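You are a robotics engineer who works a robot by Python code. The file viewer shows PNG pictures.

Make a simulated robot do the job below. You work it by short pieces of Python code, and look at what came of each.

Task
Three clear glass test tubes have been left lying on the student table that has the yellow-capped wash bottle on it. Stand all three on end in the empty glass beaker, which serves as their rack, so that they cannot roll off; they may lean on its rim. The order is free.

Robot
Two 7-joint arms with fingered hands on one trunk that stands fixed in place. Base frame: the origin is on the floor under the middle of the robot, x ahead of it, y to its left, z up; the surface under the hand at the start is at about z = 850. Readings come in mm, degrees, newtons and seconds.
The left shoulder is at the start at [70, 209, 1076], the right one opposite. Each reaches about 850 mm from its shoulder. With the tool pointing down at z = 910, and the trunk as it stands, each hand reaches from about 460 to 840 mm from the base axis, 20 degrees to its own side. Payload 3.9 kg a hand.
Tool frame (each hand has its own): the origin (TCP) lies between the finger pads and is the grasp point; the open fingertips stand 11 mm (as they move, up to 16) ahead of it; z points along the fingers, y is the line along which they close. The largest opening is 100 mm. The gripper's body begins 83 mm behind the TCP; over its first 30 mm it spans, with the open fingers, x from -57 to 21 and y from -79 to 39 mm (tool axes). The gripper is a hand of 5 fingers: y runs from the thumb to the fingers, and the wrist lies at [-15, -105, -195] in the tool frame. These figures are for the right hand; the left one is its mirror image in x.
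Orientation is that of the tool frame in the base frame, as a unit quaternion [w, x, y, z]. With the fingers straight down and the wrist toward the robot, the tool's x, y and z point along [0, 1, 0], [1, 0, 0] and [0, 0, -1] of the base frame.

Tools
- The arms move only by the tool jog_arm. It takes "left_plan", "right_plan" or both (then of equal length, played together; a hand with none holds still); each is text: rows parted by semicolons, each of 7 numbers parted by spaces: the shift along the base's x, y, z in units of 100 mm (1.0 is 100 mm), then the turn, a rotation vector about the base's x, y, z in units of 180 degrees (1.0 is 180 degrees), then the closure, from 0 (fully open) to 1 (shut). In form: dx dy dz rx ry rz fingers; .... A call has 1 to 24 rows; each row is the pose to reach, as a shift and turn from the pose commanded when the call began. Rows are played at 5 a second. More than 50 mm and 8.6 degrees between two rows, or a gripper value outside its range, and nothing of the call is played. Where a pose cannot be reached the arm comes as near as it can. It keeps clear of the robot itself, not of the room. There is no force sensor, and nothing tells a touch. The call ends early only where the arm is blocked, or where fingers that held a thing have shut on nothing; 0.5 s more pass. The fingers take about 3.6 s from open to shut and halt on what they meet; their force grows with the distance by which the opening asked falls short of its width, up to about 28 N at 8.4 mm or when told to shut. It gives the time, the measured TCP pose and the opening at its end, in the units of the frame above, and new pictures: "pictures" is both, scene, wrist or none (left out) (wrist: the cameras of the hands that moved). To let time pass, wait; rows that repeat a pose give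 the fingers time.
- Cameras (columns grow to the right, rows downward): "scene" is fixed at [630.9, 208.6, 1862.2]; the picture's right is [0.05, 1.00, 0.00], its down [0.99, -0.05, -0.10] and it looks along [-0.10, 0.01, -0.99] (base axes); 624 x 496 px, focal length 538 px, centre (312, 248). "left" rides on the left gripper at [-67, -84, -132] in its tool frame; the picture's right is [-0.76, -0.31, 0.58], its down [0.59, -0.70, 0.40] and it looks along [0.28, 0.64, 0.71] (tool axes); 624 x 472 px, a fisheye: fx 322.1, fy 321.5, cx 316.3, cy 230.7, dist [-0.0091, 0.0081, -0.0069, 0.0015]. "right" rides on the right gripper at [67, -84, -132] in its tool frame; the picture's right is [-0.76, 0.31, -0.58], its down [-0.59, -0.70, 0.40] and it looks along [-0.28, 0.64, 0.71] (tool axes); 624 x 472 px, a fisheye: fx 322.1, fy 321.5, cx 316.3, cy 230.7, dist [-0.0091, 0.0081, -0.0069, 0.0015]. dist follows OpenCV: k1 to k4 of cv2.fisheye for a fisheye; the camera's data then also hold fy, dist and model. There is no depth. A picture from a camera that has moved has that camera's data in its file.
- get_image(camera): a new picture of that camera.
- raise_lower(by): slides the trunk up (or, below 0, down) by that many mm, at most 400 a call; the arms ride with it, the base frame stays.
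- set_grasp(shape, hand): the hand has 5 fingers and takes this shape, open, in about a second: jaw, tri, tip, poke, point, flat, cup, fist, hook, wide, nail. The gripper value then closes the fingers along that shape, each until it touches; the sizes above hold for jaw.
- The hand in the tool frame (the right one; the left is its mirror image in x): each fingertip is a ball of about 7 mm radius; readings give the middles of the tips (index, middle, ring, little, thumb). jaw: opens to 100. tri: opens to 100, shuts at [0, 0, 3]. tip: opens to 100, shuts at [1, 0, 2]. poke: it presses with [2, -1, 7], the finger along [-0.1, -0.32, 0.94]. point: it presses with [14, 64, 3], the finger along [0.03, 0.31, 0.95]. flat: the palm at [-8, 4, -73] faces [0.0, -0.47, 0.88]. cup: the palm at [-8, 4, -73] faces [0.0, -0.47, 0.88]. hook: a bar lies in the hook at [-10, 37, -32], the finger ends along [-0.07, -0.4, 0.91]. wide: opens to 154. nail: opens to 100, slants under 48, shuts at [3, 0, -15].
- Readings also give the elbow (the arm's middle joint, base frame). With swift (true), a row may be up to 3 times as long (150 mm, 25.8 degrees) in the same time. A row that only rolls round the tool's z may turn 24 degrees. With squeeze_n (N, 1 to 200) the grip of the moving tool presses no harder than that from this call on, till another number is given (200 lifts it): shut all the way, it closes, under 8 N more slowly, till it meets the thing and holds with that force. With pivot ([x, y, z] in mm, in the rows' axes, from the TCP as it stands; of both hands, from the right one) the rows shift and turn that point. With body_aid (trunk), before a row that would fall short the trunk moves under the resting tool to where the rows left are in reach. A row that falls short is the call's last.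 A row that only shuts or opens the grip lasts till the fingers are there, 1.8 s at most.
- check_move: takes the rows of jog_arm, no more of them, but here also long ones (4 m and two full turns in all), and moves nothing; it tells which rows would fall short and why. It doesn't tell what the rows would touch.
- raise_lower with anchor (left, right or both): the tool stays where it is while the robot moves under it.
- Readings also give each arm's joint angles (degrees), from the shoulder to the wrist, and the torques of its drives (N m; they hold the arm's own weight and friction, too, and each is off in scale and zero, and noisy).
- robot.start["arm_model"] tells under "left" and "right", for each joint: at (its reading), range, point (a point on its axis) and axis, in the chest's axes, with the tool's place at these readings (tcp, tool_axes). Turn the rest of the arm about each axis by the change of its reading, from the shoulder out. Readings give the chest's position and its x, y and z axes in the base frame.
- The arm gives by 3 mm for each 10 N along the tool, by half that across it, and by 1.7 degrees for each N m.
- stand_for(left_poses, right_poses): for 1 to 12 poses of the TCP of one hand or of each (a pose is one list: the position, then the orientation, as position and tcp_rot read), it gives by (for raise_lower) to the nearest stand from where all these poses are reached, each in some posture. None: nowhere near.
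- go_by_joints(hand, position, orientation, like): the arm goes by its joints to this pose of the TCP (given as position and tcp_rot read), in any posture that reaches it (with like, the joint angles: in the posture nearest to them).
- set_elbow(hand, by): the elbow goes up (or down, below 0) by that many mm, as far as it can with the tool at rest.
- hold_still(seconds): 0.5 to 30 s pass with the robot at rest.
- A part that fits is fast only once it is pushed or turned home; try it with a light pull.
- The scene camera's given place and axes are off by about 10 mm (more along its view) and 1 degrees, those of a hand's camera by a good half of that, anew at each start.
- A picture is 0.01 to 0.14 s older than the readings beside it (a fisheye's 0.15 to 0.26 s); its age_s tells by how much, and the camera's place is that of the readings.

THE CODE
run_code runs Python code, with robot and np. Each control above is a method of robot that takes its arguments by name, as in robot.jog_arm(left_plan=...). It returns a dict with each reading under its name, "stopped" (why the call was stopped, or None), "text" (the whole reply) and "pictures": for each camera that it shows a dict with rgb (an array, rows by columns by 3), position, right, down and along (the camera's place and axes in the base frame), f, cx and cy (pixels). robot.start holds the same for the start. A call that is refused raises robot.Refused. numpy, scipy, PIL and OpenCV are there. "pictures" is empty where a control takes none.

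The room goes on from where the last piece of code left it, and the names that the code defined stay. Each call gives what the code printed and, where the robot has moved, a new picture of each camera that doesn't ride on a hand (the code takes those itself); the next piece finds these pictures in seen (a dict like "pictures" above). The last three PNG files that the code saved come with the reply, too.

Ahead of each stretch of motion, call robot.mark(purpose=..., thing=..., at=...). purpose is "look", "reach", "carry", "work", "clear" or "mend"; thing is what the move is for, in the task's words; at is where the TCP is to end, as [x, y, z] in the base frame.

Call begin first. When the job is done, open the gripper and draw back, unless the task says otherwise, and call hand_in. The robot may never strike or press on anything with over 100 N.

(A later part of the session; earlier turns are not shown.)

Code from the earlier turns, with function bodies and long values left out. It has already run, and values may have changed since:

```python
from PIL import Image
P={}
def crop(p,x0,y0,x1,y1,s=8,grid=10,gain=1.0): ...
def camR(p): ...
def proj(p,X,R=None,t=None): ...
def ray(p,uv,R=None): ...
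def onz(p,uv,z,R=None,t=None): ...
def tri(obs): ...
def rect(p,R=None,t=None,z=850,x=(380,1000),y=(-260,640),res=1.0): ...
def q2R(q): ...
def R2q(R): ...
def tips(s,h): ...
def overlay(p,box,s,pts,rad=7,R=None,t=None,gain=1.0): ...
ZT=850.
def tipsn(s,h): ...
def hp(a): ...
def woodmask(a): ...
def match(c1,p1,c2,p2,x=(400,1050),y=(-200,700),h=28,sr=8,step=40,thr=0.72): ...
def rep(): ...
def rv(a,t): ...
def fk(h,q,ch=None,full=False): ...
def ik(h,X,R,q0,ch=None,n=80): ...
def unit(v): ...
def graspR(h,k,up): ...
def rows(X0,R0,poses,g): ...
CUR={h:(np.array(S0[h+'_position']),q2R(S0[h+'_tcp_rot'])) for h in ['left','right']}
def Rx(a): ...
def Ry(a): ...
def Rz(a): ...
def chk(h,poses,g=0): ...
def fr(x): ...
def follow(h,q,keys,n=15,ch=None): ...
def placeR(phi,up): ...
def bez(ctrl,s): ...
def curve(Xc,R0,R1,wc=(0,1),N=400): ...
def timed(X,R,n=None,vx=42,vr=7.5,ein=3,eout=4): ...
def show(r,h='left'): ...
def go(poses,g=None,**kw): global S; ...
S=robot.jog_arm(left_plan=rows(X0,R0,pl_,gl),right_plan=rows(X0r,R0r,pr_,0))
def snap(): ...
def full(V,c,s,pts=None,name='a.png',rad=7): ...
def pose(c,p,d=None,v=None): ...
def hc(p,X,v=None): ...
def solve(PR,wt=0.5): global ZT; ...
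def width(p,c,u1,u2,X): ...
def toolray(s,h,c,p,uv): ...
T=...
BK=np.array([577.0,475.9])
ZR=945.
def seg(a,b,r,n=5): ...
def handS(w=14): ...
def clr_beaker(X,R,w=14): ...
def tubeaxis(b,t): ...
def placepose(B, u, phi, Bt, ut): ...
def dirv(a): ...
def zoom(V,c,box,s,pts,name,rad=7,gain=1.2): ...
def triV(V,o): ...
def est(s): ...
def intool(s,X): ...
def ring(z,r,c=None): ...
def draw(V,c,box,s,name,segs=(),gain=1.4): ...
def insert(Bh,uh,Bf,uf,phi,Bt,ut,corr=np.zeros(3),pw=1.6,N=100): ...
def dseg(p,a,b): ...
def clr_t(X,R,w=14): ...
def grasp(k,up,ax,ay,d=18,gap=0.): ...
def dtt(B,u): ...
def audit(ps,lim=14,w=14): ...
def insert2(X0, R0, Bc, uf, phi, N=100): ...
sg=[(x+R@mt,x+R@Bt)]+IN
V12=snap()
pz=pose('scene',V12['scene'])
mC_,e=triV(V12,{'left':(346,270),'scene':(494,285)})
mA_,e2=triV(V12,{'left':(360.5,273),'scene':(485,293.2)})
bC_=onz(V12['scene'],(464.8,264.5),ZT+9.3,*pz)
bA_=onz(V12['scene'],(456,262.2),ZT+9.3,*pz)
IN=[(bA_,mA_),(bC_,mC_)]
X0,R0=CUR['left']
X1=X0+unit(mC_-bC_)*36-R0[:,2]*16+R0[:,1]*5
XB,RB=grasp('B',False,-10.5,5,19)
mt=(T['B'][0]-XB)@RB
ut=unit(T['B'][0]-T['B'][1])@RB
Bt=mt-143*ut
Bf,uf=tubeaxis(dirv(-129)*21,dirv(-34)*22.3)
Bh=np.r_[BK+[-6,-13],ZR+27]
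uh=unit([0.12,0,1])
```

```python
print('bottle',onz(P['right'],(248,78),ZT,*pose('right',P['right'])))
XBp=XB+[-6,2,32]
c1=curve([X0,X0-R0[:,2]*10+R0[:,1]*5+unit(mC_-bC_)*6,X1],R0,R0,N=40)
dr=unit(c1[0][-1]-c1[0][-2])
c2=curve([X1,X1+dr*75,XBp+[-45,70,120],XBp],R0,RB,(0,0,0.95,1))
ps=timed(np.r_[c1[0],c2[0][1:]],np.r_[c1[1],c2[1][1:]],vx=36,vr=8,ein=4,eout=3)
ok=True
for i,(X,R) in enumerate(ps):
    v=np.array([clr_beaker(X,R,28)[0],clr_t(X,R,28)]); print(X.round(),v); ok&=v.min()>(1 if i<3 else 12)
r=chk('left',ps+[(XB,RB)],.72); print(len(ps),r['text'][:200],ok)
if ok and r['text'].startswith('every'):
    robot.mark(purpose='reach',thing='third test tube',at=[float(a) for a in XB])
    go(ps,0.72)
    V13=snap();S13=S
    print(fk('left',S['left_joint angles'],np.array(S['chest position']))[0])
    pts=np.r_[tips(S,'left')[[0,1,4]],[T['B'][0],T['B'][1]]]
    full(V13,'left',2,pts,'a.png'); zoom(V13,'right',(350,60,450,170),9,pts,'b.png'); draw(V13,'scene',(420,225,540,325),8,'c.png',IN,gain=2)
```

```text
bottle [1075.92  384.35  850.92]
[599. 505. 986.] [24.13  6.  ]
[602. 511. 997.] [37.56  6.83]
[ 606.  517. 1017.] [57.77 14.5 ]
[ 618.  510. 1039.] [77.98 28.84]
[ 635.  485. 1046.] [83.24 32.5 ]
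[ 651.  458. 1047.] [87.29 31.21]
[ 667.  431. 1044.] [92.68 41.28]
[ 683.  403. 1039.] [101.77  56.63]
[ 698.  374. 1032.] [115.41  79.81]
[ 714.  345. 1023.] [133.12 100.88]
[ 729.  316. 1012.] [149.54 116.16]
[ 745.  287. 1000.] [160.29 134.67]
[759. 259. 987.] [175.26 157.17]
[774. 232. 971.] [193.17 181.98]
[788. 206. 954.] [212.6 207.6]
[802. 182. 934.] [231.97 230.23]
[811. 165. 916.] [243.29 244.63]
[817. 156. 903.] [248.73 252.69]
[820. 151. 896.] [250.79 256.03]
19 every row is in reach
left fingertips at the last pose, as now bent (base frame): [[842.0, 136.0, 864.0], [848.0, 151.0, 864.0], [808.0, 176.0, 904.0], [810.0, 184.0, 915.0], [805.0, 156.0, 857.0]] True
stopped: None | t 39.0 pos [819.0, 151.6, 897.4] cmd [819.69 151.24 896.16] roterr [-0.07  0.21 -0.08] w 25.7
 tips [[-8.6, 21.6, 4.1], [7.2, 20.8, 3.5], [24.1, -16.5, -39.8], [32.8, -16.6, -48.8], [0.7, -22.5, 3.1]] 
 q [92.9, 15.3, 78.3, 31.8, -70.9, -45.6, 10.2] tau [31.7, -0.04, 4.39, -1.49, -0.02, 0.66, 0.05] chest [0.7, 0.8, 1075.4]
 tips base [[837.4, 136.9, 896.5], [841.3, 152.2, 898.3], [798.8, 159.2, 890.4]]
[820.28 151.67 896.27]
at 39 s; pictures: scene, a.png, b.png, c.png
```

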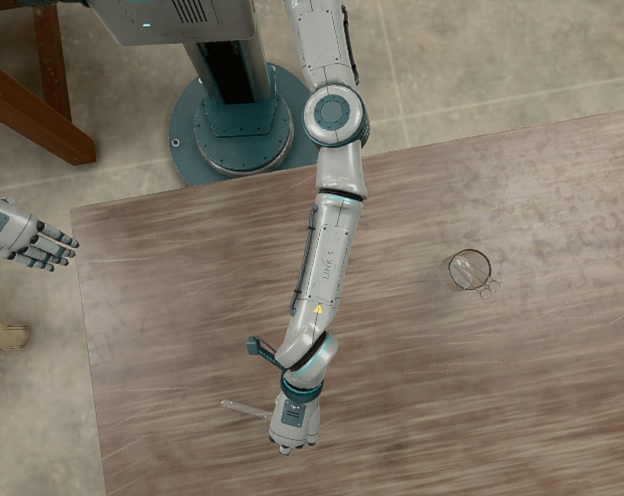

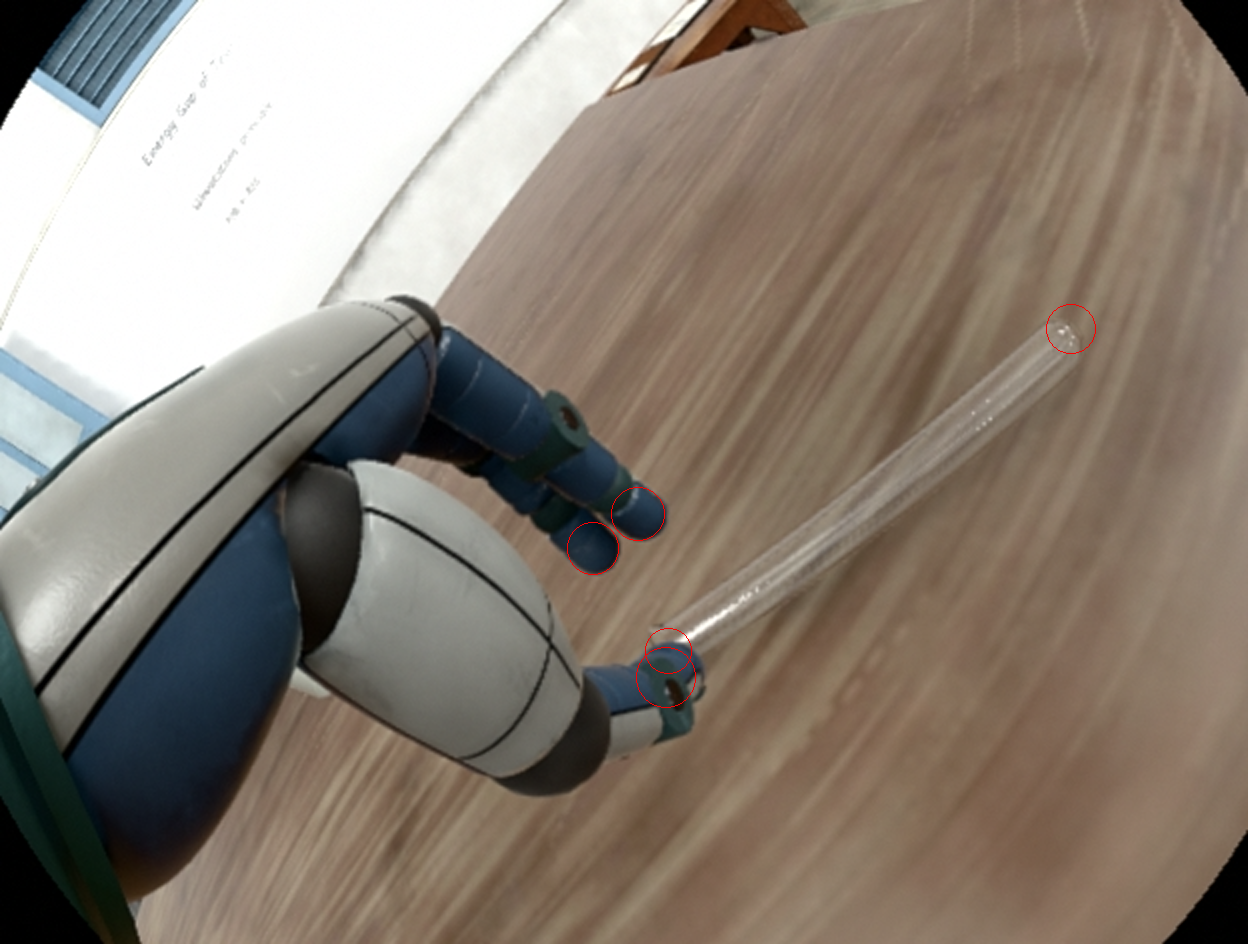

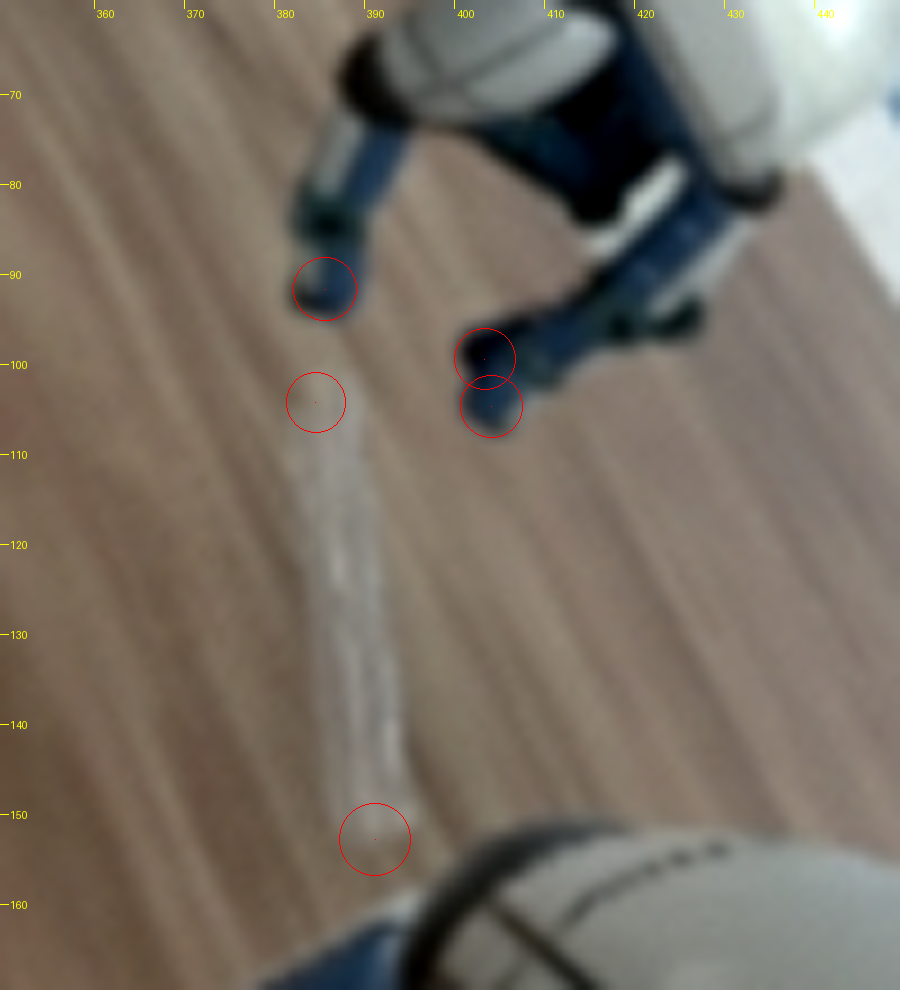

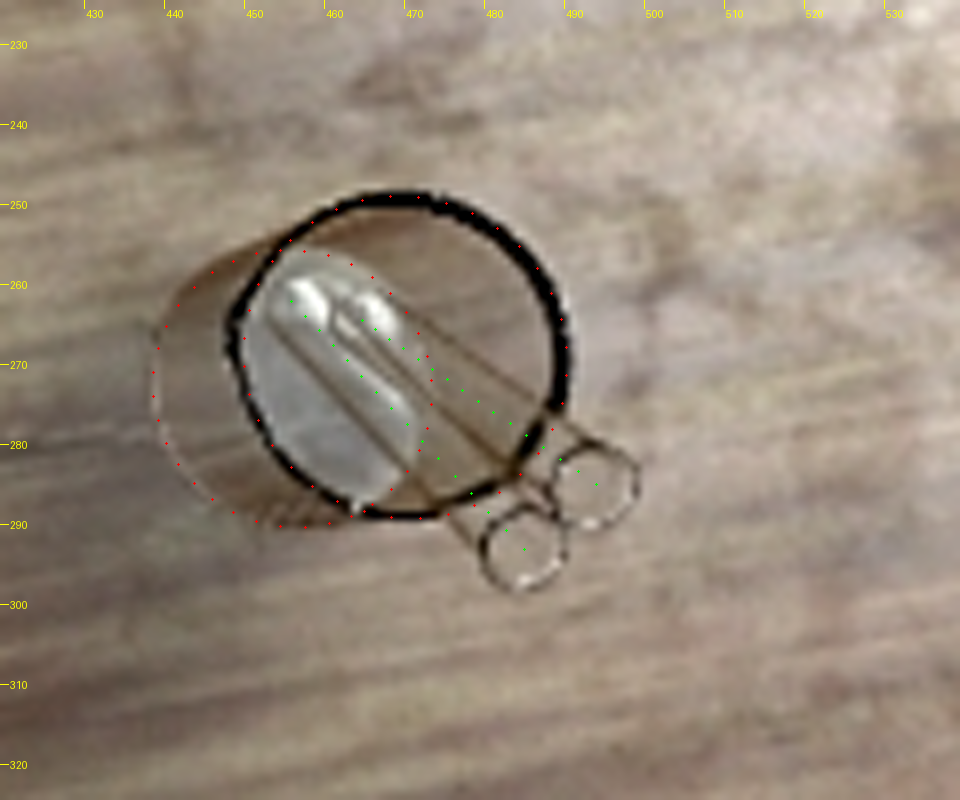

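```python
X0,R0=CUR['left']; XG=XB+[0.3,0,0]
ps=timed(*curve([X0,XG+[0,0,0.9]],R0,RB),n=5,ein=1,eout=3)+[(XG+[0,0,0.1],RB)]*2
gs=[0.72,0.72,0.72,0.72,0.76,0.81,1.0]
r=chk('left',ps,gs); print(r['text'][:100])
go(ps,gs,squeeze_n=8)
V14=snap();S14=S
print(fk('left',S['left_joint angles'],np.array(S['chest position']))[0])
pts=np.r_[tips(S,'left')[[0,1,4]],[T['B'][0],T['B'][1]]]
zoom(V14,'left',(260,60,580,380),3,pts,'a.png'); zoom(V14,'right',(350,70,440,170),9,pts,'b.png')
```

```text
every row is in reach
left fingertips at the last pose, as now bent (base frame): [[844.0, 135.0, 86
stopped: None | t 41.3 pos [825.9, 149.0, 865.3] cmd [825.99 149.24 864.26] roterr [-0.16  0.14 -0.09] w 17.4
 tips [[-9.3, 12.9, 3.1], [8.3, 12.9, 1.5], [23.4, -19.4, -49.3], [31.2, -17.3, -59.6], [0.1, -13.2, 0.9]] 
 q [88.8, 10.7, 79.3, 23.3, -68.6, -43.1, 3.8] tau [30.58, -0.29, 3.15, -0.9, 0.13, 0.43, 0.02] chest [0.7, 0.7, 1075.5]
 tips base [[835.8, 136.3, 863.8], [840.7, 153.0, 866.8], [813.8, 153.2, 862.0]]
[825.82 150.07 863.78]
at 41 s; pictures: scene, a.png, b.png
```

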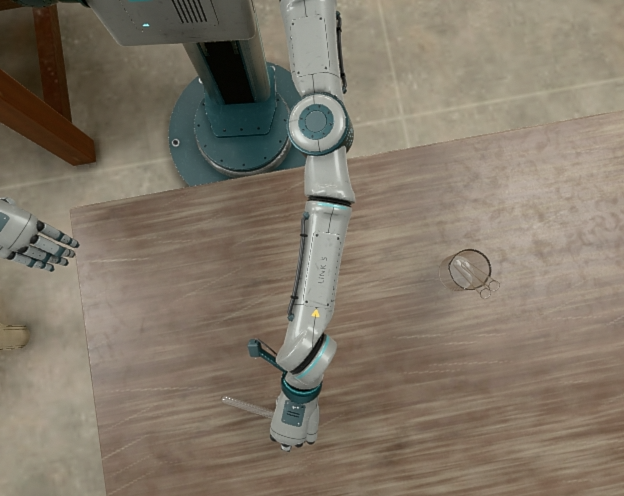

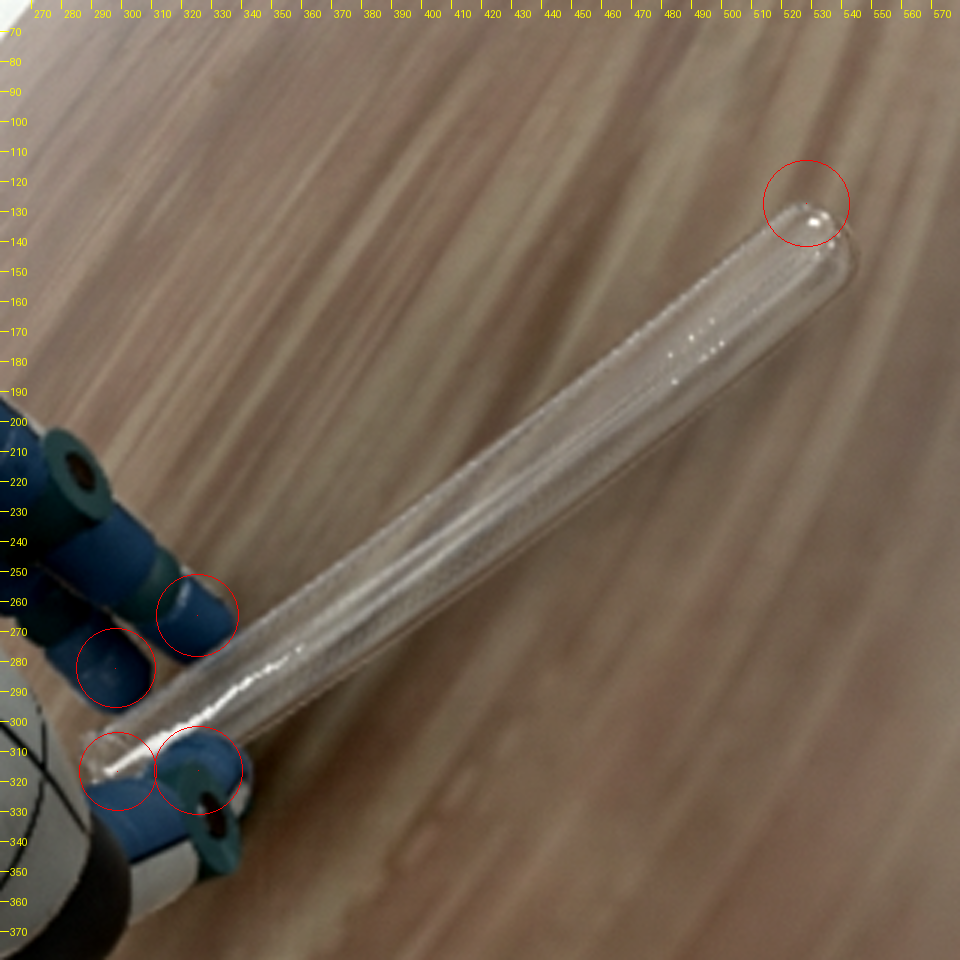

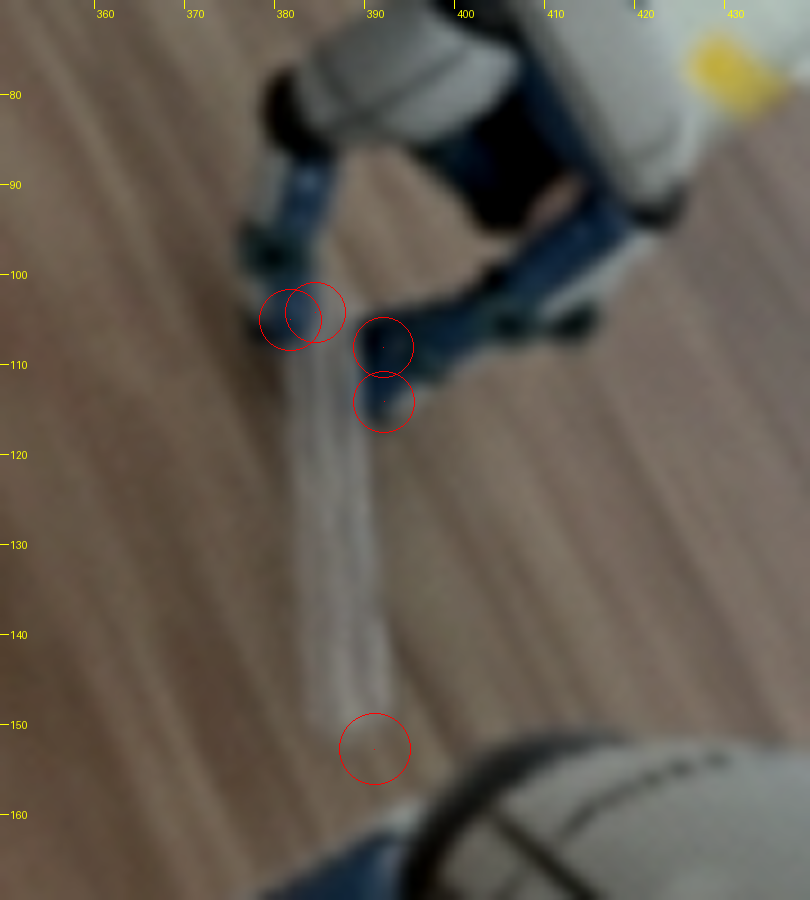

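```python
robot.mark(purpose='carry',thing='third test tube',at=[606,459,977])
X0,R0=CUR['left']
go([(X0+[-0.3*z,0.1*z,z],R0) for z in (3,8,14)])
V15=snap();S15=S
pts=tips(S,'left')[[0,1,4]]
zoom(V15,'left',(260,60,580,380),3,pts,'a.png'); zoom(V15,'right',(350,70,440,170),9,pts,'b.png'); zoom(V15,'scene',(205,375,325,460),8,pts,'c.png',gain=1.6)
```

```text
stopped: None | t 42.3 pos [821.3, 151.1, 876.9] cmd [821.79 150.64 878.26] roterr [-0.07  0.21 -0.08] w 16.3
 tips [[-9.3, 11.2, 2.6], [8.6, 12.0, 1.9], [23.8, -19.7, -54.6], [32.4, -16.6, -62.1], [0.0, -13.1, 1.8]] 
 q [91.1, 13.9, 77.3, 29.3, -69.8, -43.4, 8.0] tau [31.33, 0.03, 4.3, -1.8, 0.15, 0.63, -0.04] chest [0.7, 0.7, 1075.4]
 tips base [[829.5, 138.9, 875.6], [835.4, 155.6, 877.9], [809.4, 155.2, 872.8]]
at 42 s; pictures: scene, a.png, b.png, c.png
```

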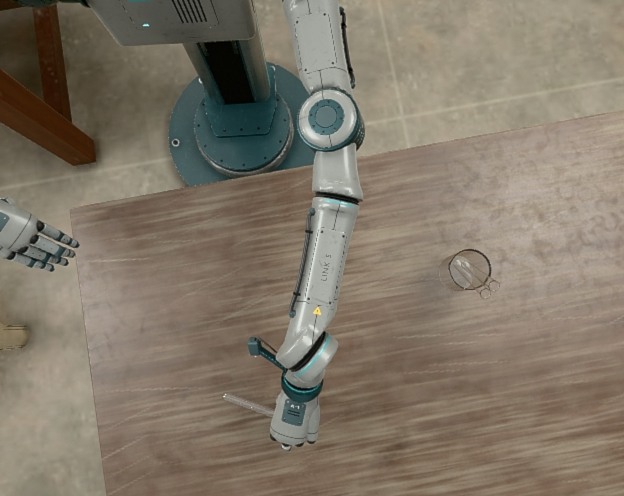

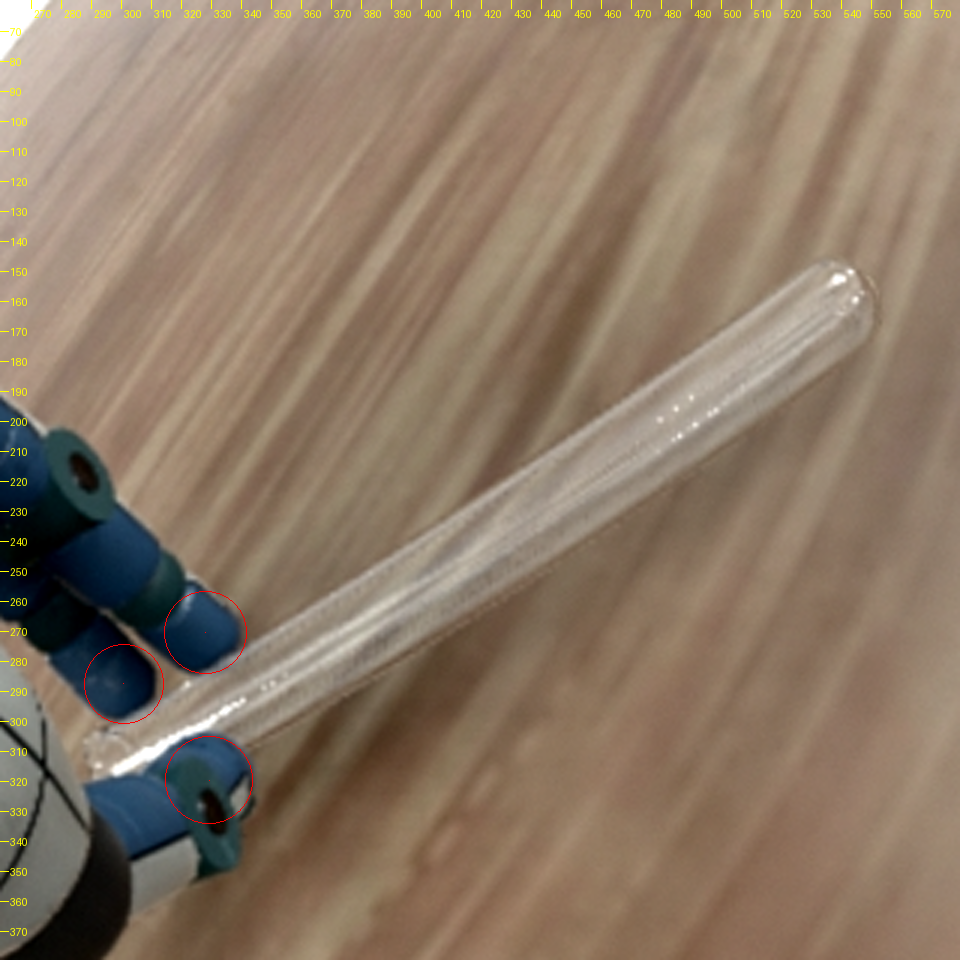

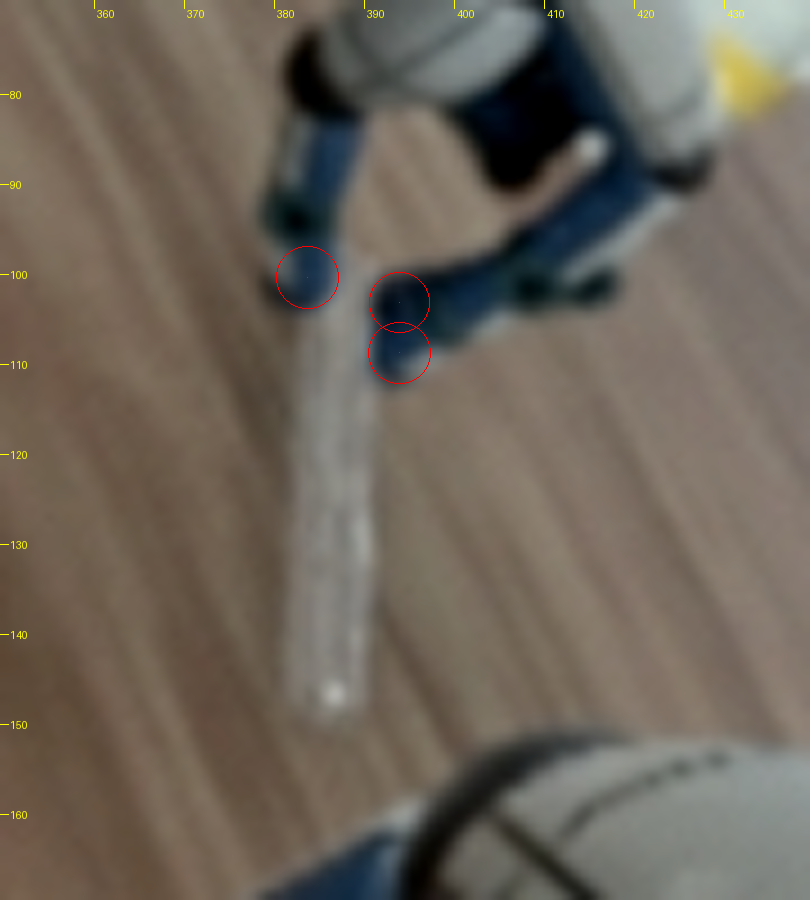

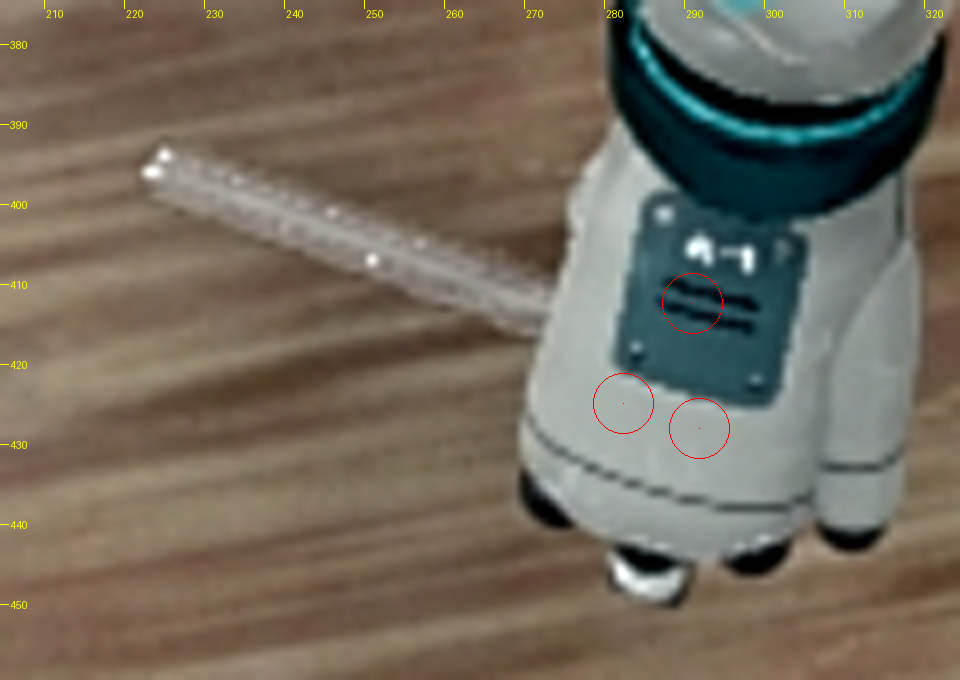

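```python
b,e=triV(V15,{'left':(537,159.5),'scene':(225.3,396.2),'right':(385.7,145.5)}); print(b,e,(b-np.array(S15['left_position']))@q2R(S15['left_tcp_rot']))
b0,e=triV(V14,{'left':(529.5,142),'right':(388.5,148.3)}); print(b0,e,(b0-np.array(S14['left_position']))@q2R(S14['left_tcp_rot']))
import time
time.sleep(1.0)
V16=snap()
def pair(Va,Vb,c,box,s,name,g=0.7):
    i1=crop(Va[c],*box,s);i2=crop(Vb[c],*box,s); a=np.hstack([np.array(i1),np.array(i2)]); Image.fromarray((255*(a/255.)**g).astype(np.uint8)).save(name)
pair(V14,V15,'left',(270,235,370,355),7,'a.png'); pair(V15,V16,'left',(480,125,570,215),7,'b.png')
```

```text
[775.87  37.33 860.52] [np.float64(0.5481223437658723), np.float64(0.640798933699297), np.float64(1.148255858054897)] [-123.08  -10.49    4.31]
[781.85  34.79 859.01] [np.float64(0.2906885207939184), np.float64(0.2906885207938046)] [-122.25   -7.27   -5.18]
at 42 s; pictures: a.png, b.png
```

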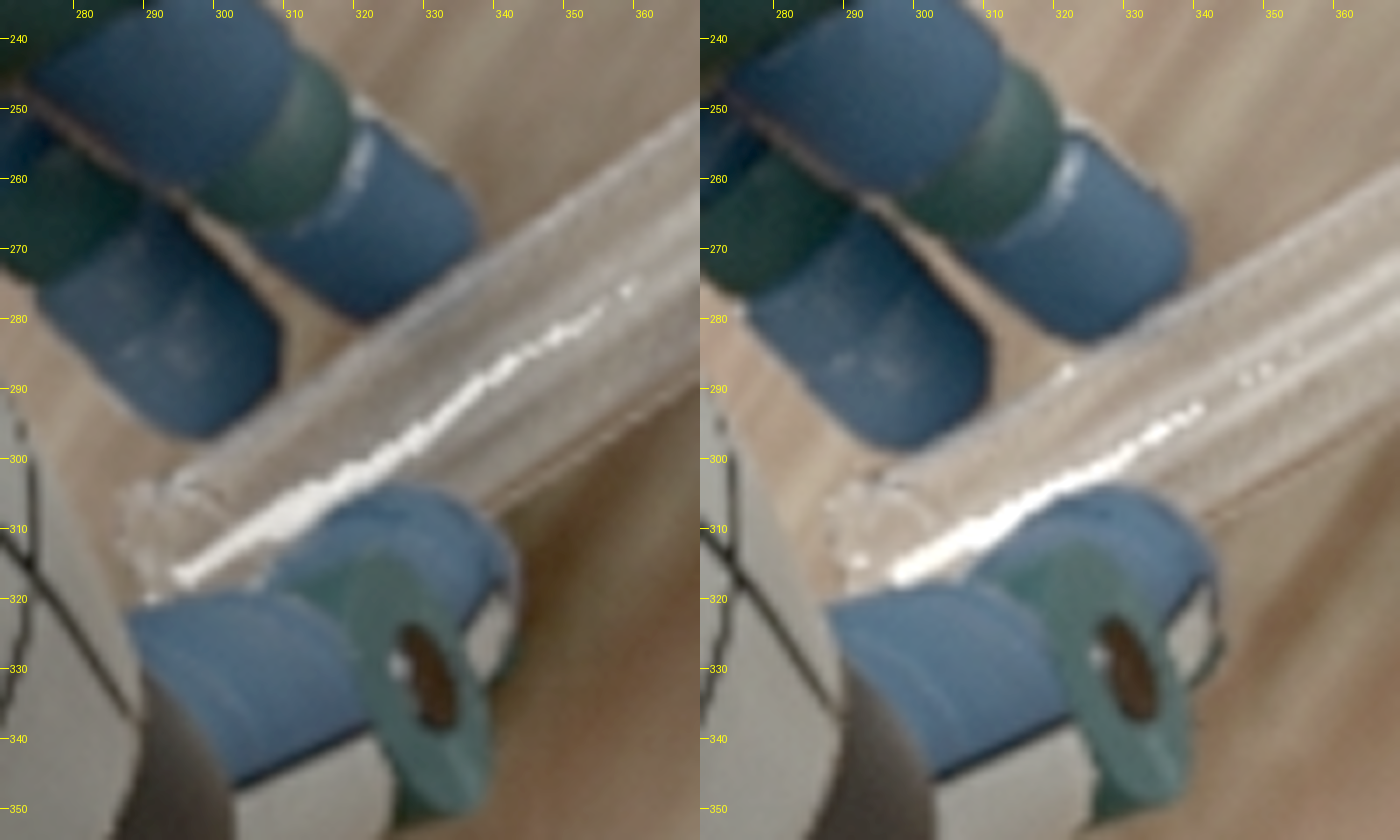

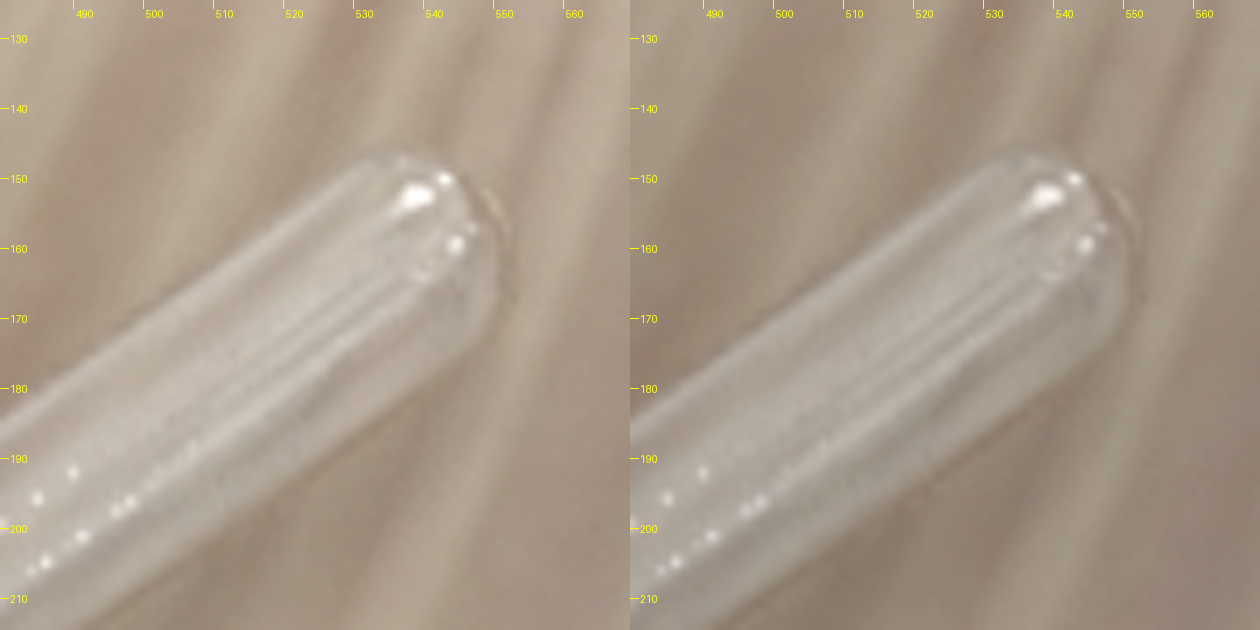

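```python
X0,R0=CUR['left']; RB2=graspR('left','B',False)@Rx(-1.5)@Ry(1)
XB2=np.array([777.,165.,866.0])
ps=timed(*curve([X0,XB2+[8,-2.5,13],XB2],R0,RB2,(0,0.8,1)),n=7,ein=2,eout=3)
r=chk('left',ps+[(XB2-[0,0,4],RB2)],1); print(r['text'][:100])
if r['text'].startswith('every'):
    robot.mark(purpose='mend',thing='third test tube',at=[777,165,862])
    go(ps)
    V17=snap();S17=S
    pts=tips(S,'left')[[0,1,4]]
    zoom(V17,'left',(260,60,580,380),3,pts,'a.png'); zoom(V17,'right',(330,60,420,160),9,pts,'b.png')
```

```text
every row is in reach
left fingertips at the last pose, as now bent (base frame): [[784.0, 153.0, 85
stopped: None | t 43.9 pos [778.3, 164.8, 866.0] cmd [777. 165. 866.] roterr [ 0.26 -0.27  0.13] w 16.3
 tips [[-9.3, 11.2, 2.6], [8.6, 12.0, 1.9], [23.8, -19.7, -54.6], [32.4, -16.6, -62.1], [0.0, -13.1, 1.8]] 
 q [92.6, 22.0, 78.8, 41.5, -68.4, -54.1, 15.6] tau [28.16, 0.16, 5.14, -1.31, 0.09, 0.39, -0.1] chest [0.7, 0.8, 1075.8]
 tips base [[786.2, 152.5, 863.5], [792.4, 169.3, 864.7], [765.9, 168.9, 863.8]]
at 44 s; pictures: scene, a.png, b.png
```

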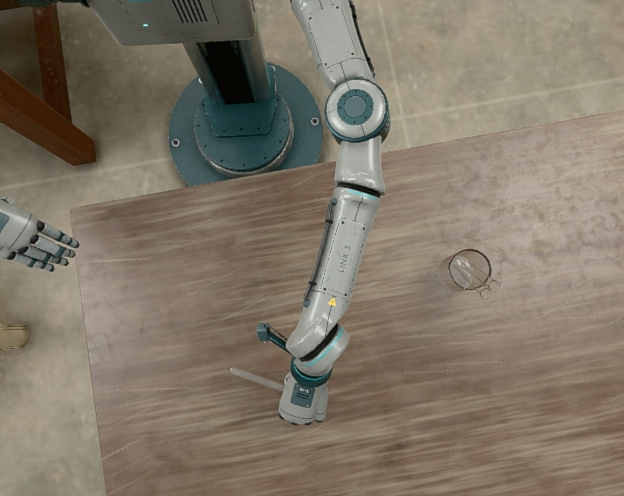

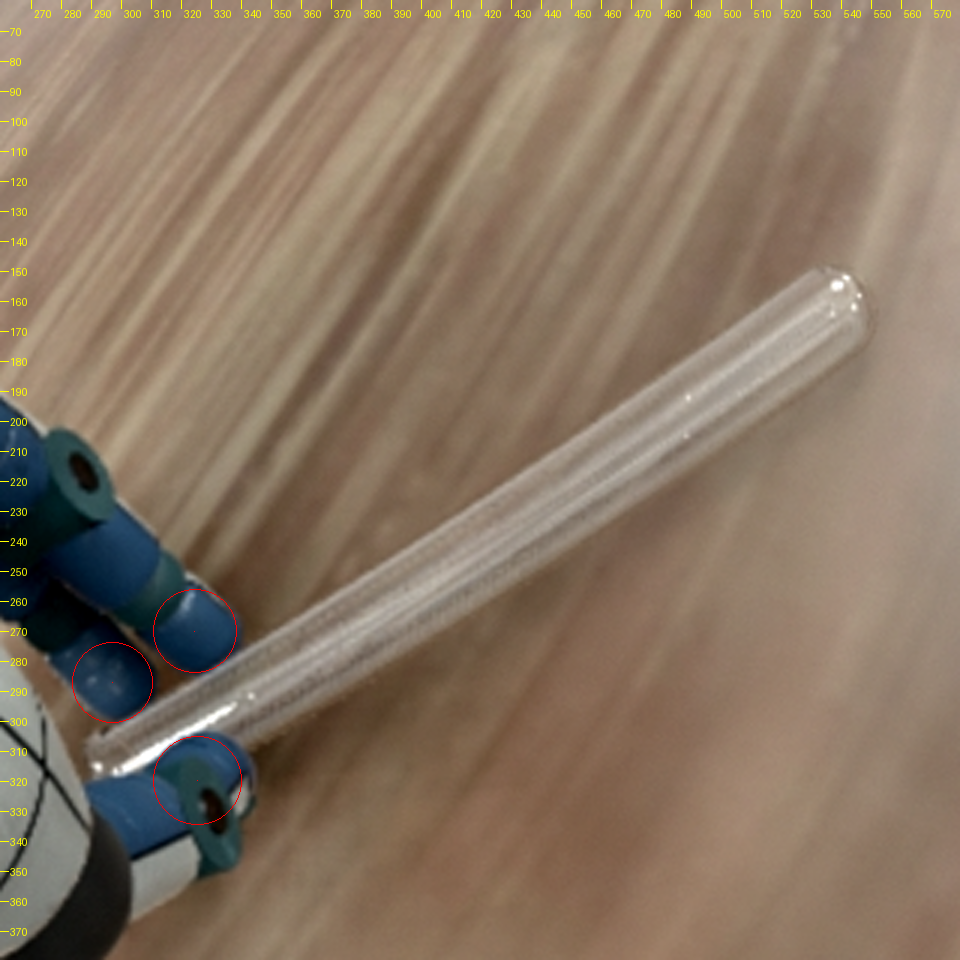

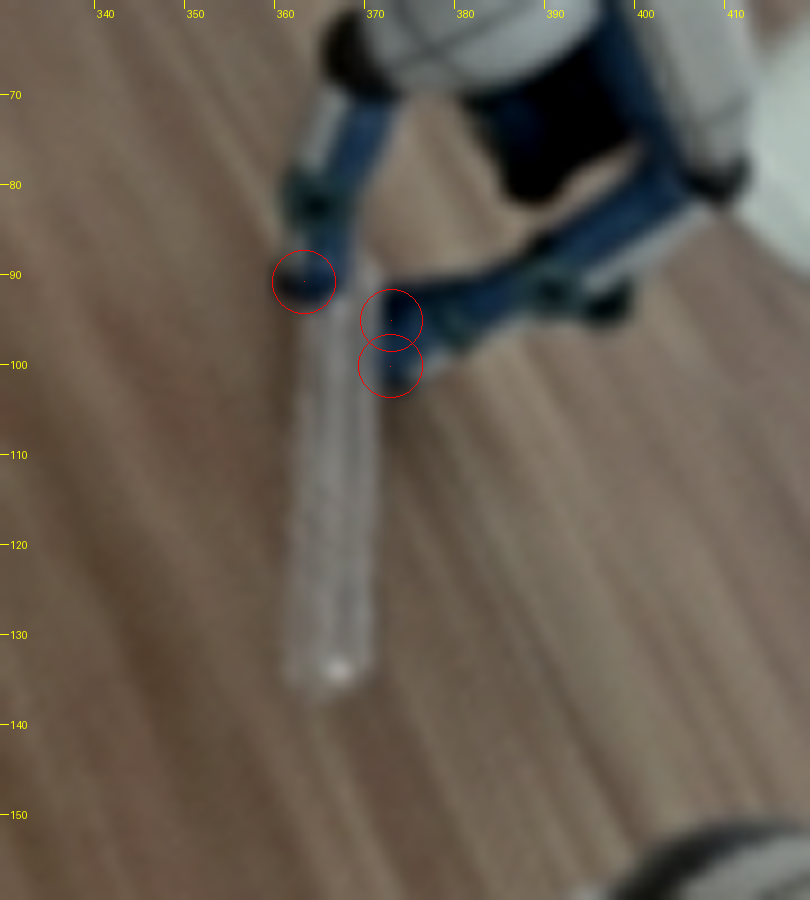

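```python
X0,R0=CUR['left']
go([(X0-[0,0,0.7],R0),(X0-[0,0,3],R0),(X0-[0,0,4.5],R0),(X0-[0,0,4.6],R0),(X0-[0,0,4.6],R0)],[0.76,0.76,0.76,0.76,1.0][:5],squeeze_n=8) if False else None
go([(X0,R0),(X0-[0,0,3],R0),(X0-[0,0,4.6],R0)],[0.76,0.76,0.76])
go([CUR['left']],[1.0],squeeze_n=8)
V18=snap();S18=S
pts=tips(S,'left')[[0,1,4]]
zoom(V18,'left',(260,60,580,380),3,pts,'a.png'); zoom(V18,'right',(330,60,420,160),9,pts,'b.png'); pair(V17,V18,'left',(270,235,370,355),7,'c.png')
```

```text
stopped: None | t 45.6 pos [777.5, 164.3, 863.5] cmd [777.  165.  861.4] roterr [ 0.1  -0.24  0.12] w 24.7
 tips [[-8.9, 18.2, 4.4], [9.2, 18.9, 4.4], [24.1, -16.7, -42.3], [33.7, -16.1, -50.5], [0.1, -20.0, 3.3]] 
 q [92.2, 21.9, 78.6, 41.3, -68.3, -53.6, 15.3] tau [25.71, -0.28, 3.75, -0.77, 0.09, 0.42, -0.03] chest [0.2, 0.7, 1075.8]
 tips base [[792.2, 150.3, 859.5], [798.5, 167.3, 859.9], [758.6, 170.6, 859.6]]
stopped: None | t 47.3 pos [777.2, 164.1, 863.3] cmd [777.  165.  861.4] roterr [ 0.26 -0.27  0.13] w 11.7
 tips [[-7.7, 12.7, 4.1], [8.5, 12.4, 3.8], [24.0, -18.0, -47.8], [31.4, -16.9, -56.7], [-0.4, -14.6, 3.6]] 
 q [92.2, 21.9, 78.5, 41.3, -68.3, -53.6, 15.3] tau [26.34, -0.37, 4.85, -0.96, 0.04, 0.46, -0.01] chest [-1.7, -0.6, 1075.9]
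 tips base [[787.0, 152.9, 859.4], [791.7, 168.4, 860.1], [763.3, 168.3, 859.3]]
at 47 s; pictures: scene, a.png, b.png, c.png
```

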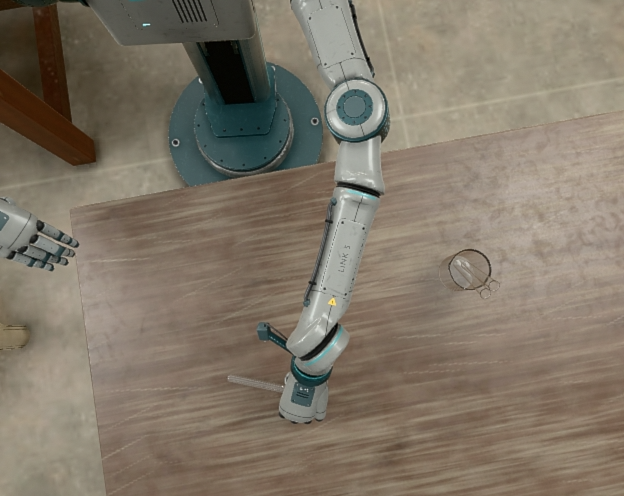

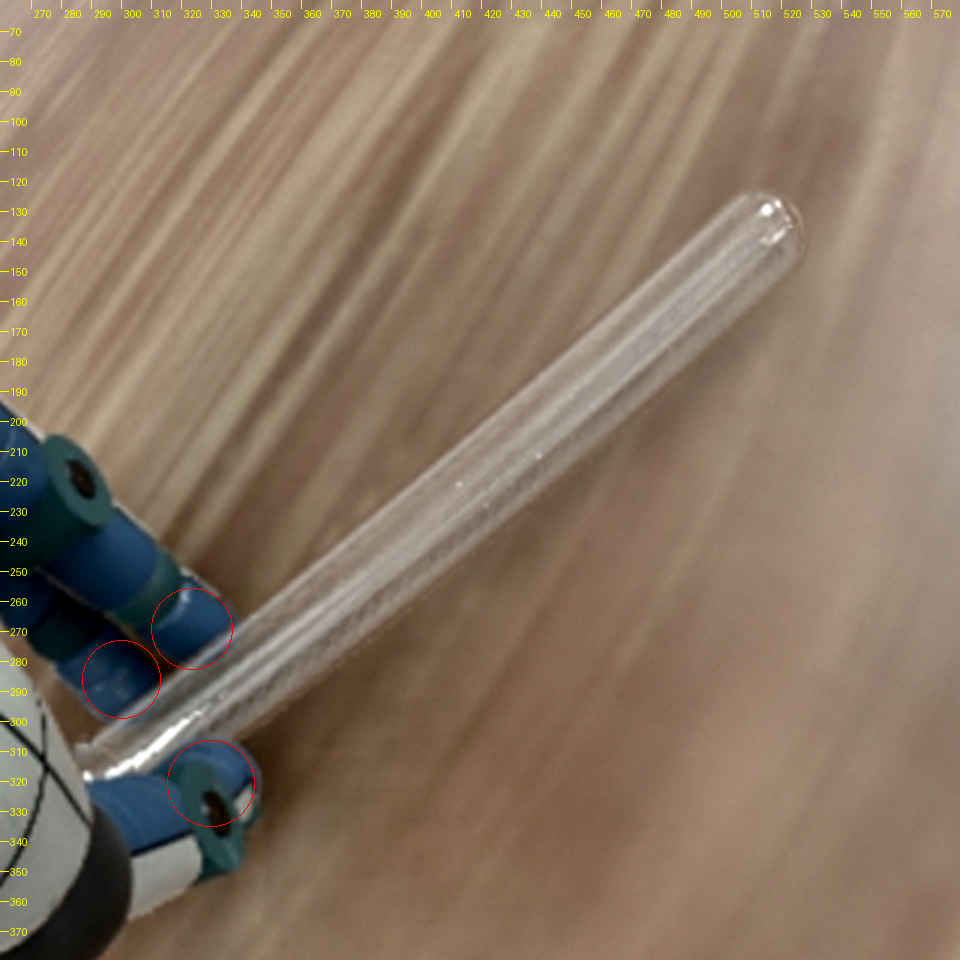

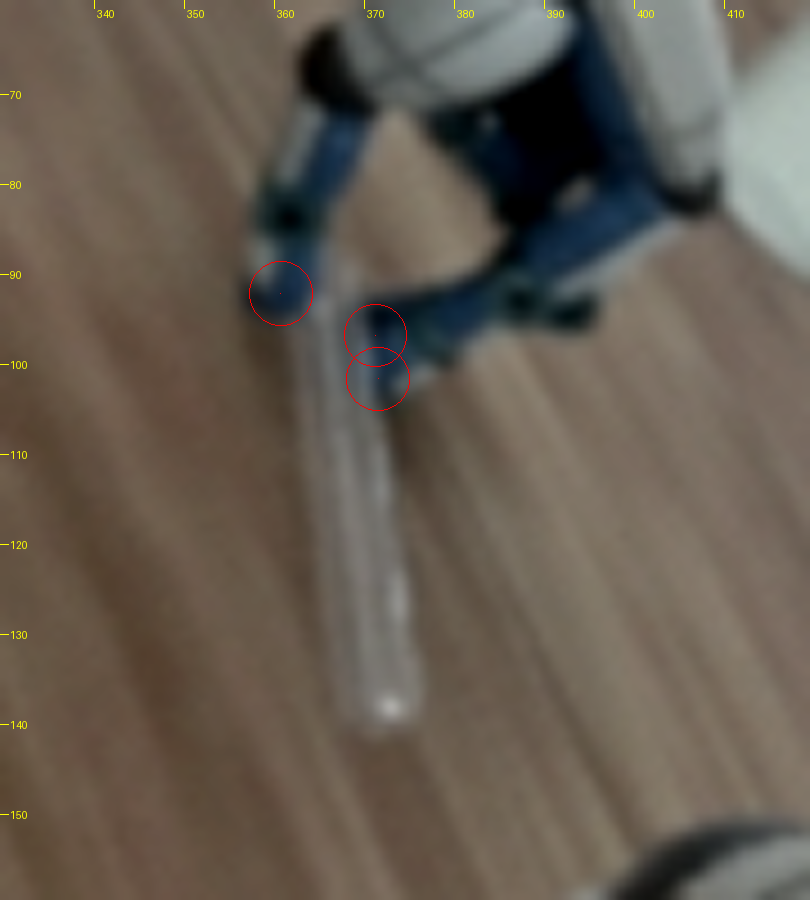

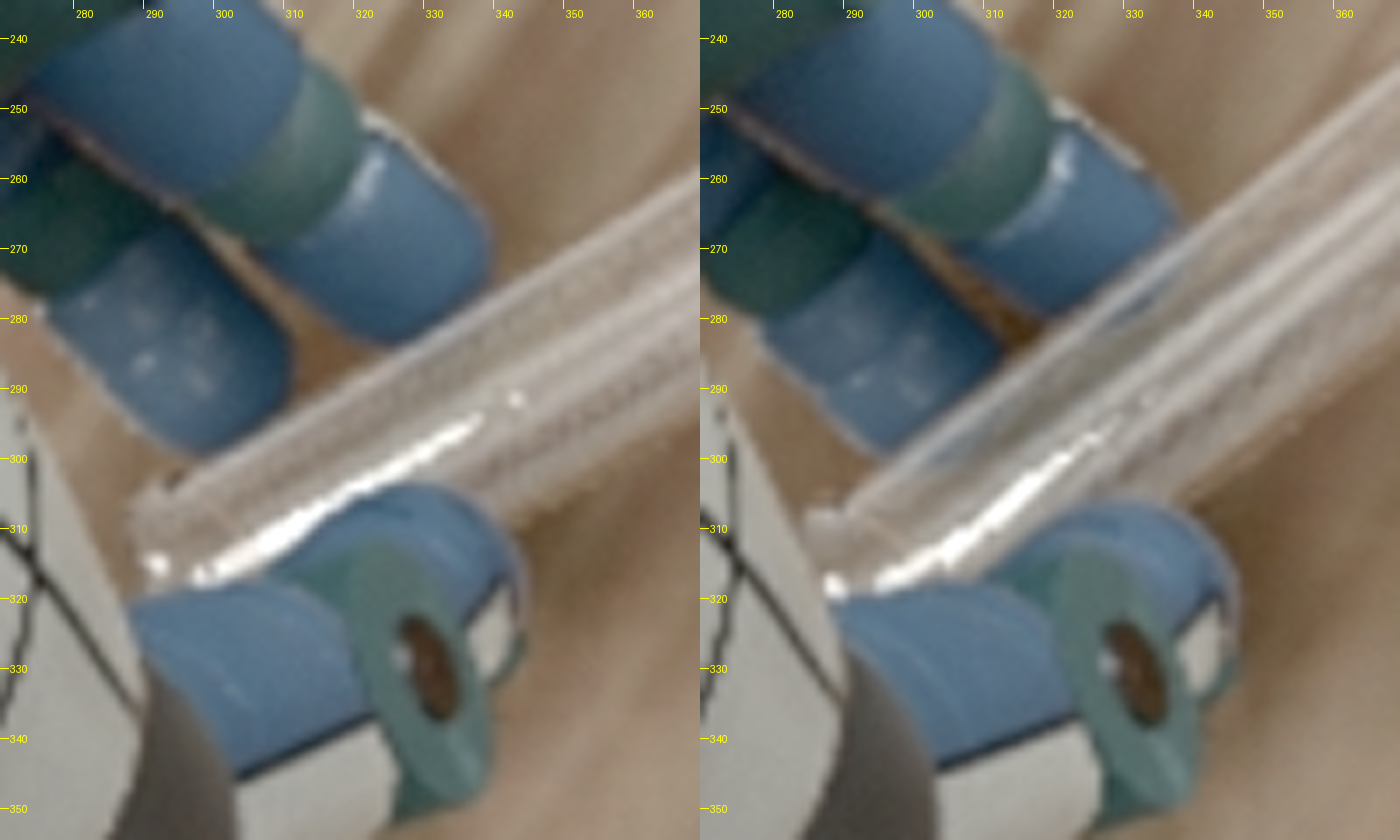

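```python
robot.mark(purpose='carry',thing='third test tube',at=[606,459,977])
X0,R0=CUR['left']
go([(X0+[-0.15*max(0,z-4),0.12*max(0,z-4),z],R0) for z in (4,12,24,32)])
V19=snap();S19=S
pts=tips(S,'left')[[0,1,4]]
pair(V18,V19,'left',(470,100,550,180),7,'a.png'); zoom(V19,'right',(340,55,430,155),9,pts,'b.png'); zoom(V19,'scene',(215,350,335,435),8,pts,'c.png',gain=1.6)
```

```text
stopped: None | t 48.5 pos [774.2, 168.1, 893.8] cmd [772.8  168.36 893.4 ] roterr [ 0.26 -0.27  0.13] w 10.4
 tips [[-7.9, 12.6, 4.5], [8.5, 12.4, 3.8], [23.1, -20.6, -55.6], [31.9, -16.8, -61.9], [0.7, -14.9, 2.4]] 
 q [95.9, 23.9, 77.8, 44.4, -66.8, -56.5, 17.3] tau [29.87, -0.42, 5.75, -1.8, 0.12, 0.51, -0.01] chest [0.6, 0.7, 1075.7]
 tips base [[783.9, 156.8, 889.5], [788.7, 172.4, 890.6], [760.3, 173.4, 891.0]]
at 49 s; pictures: scene, a.png, b.png, c.png
```

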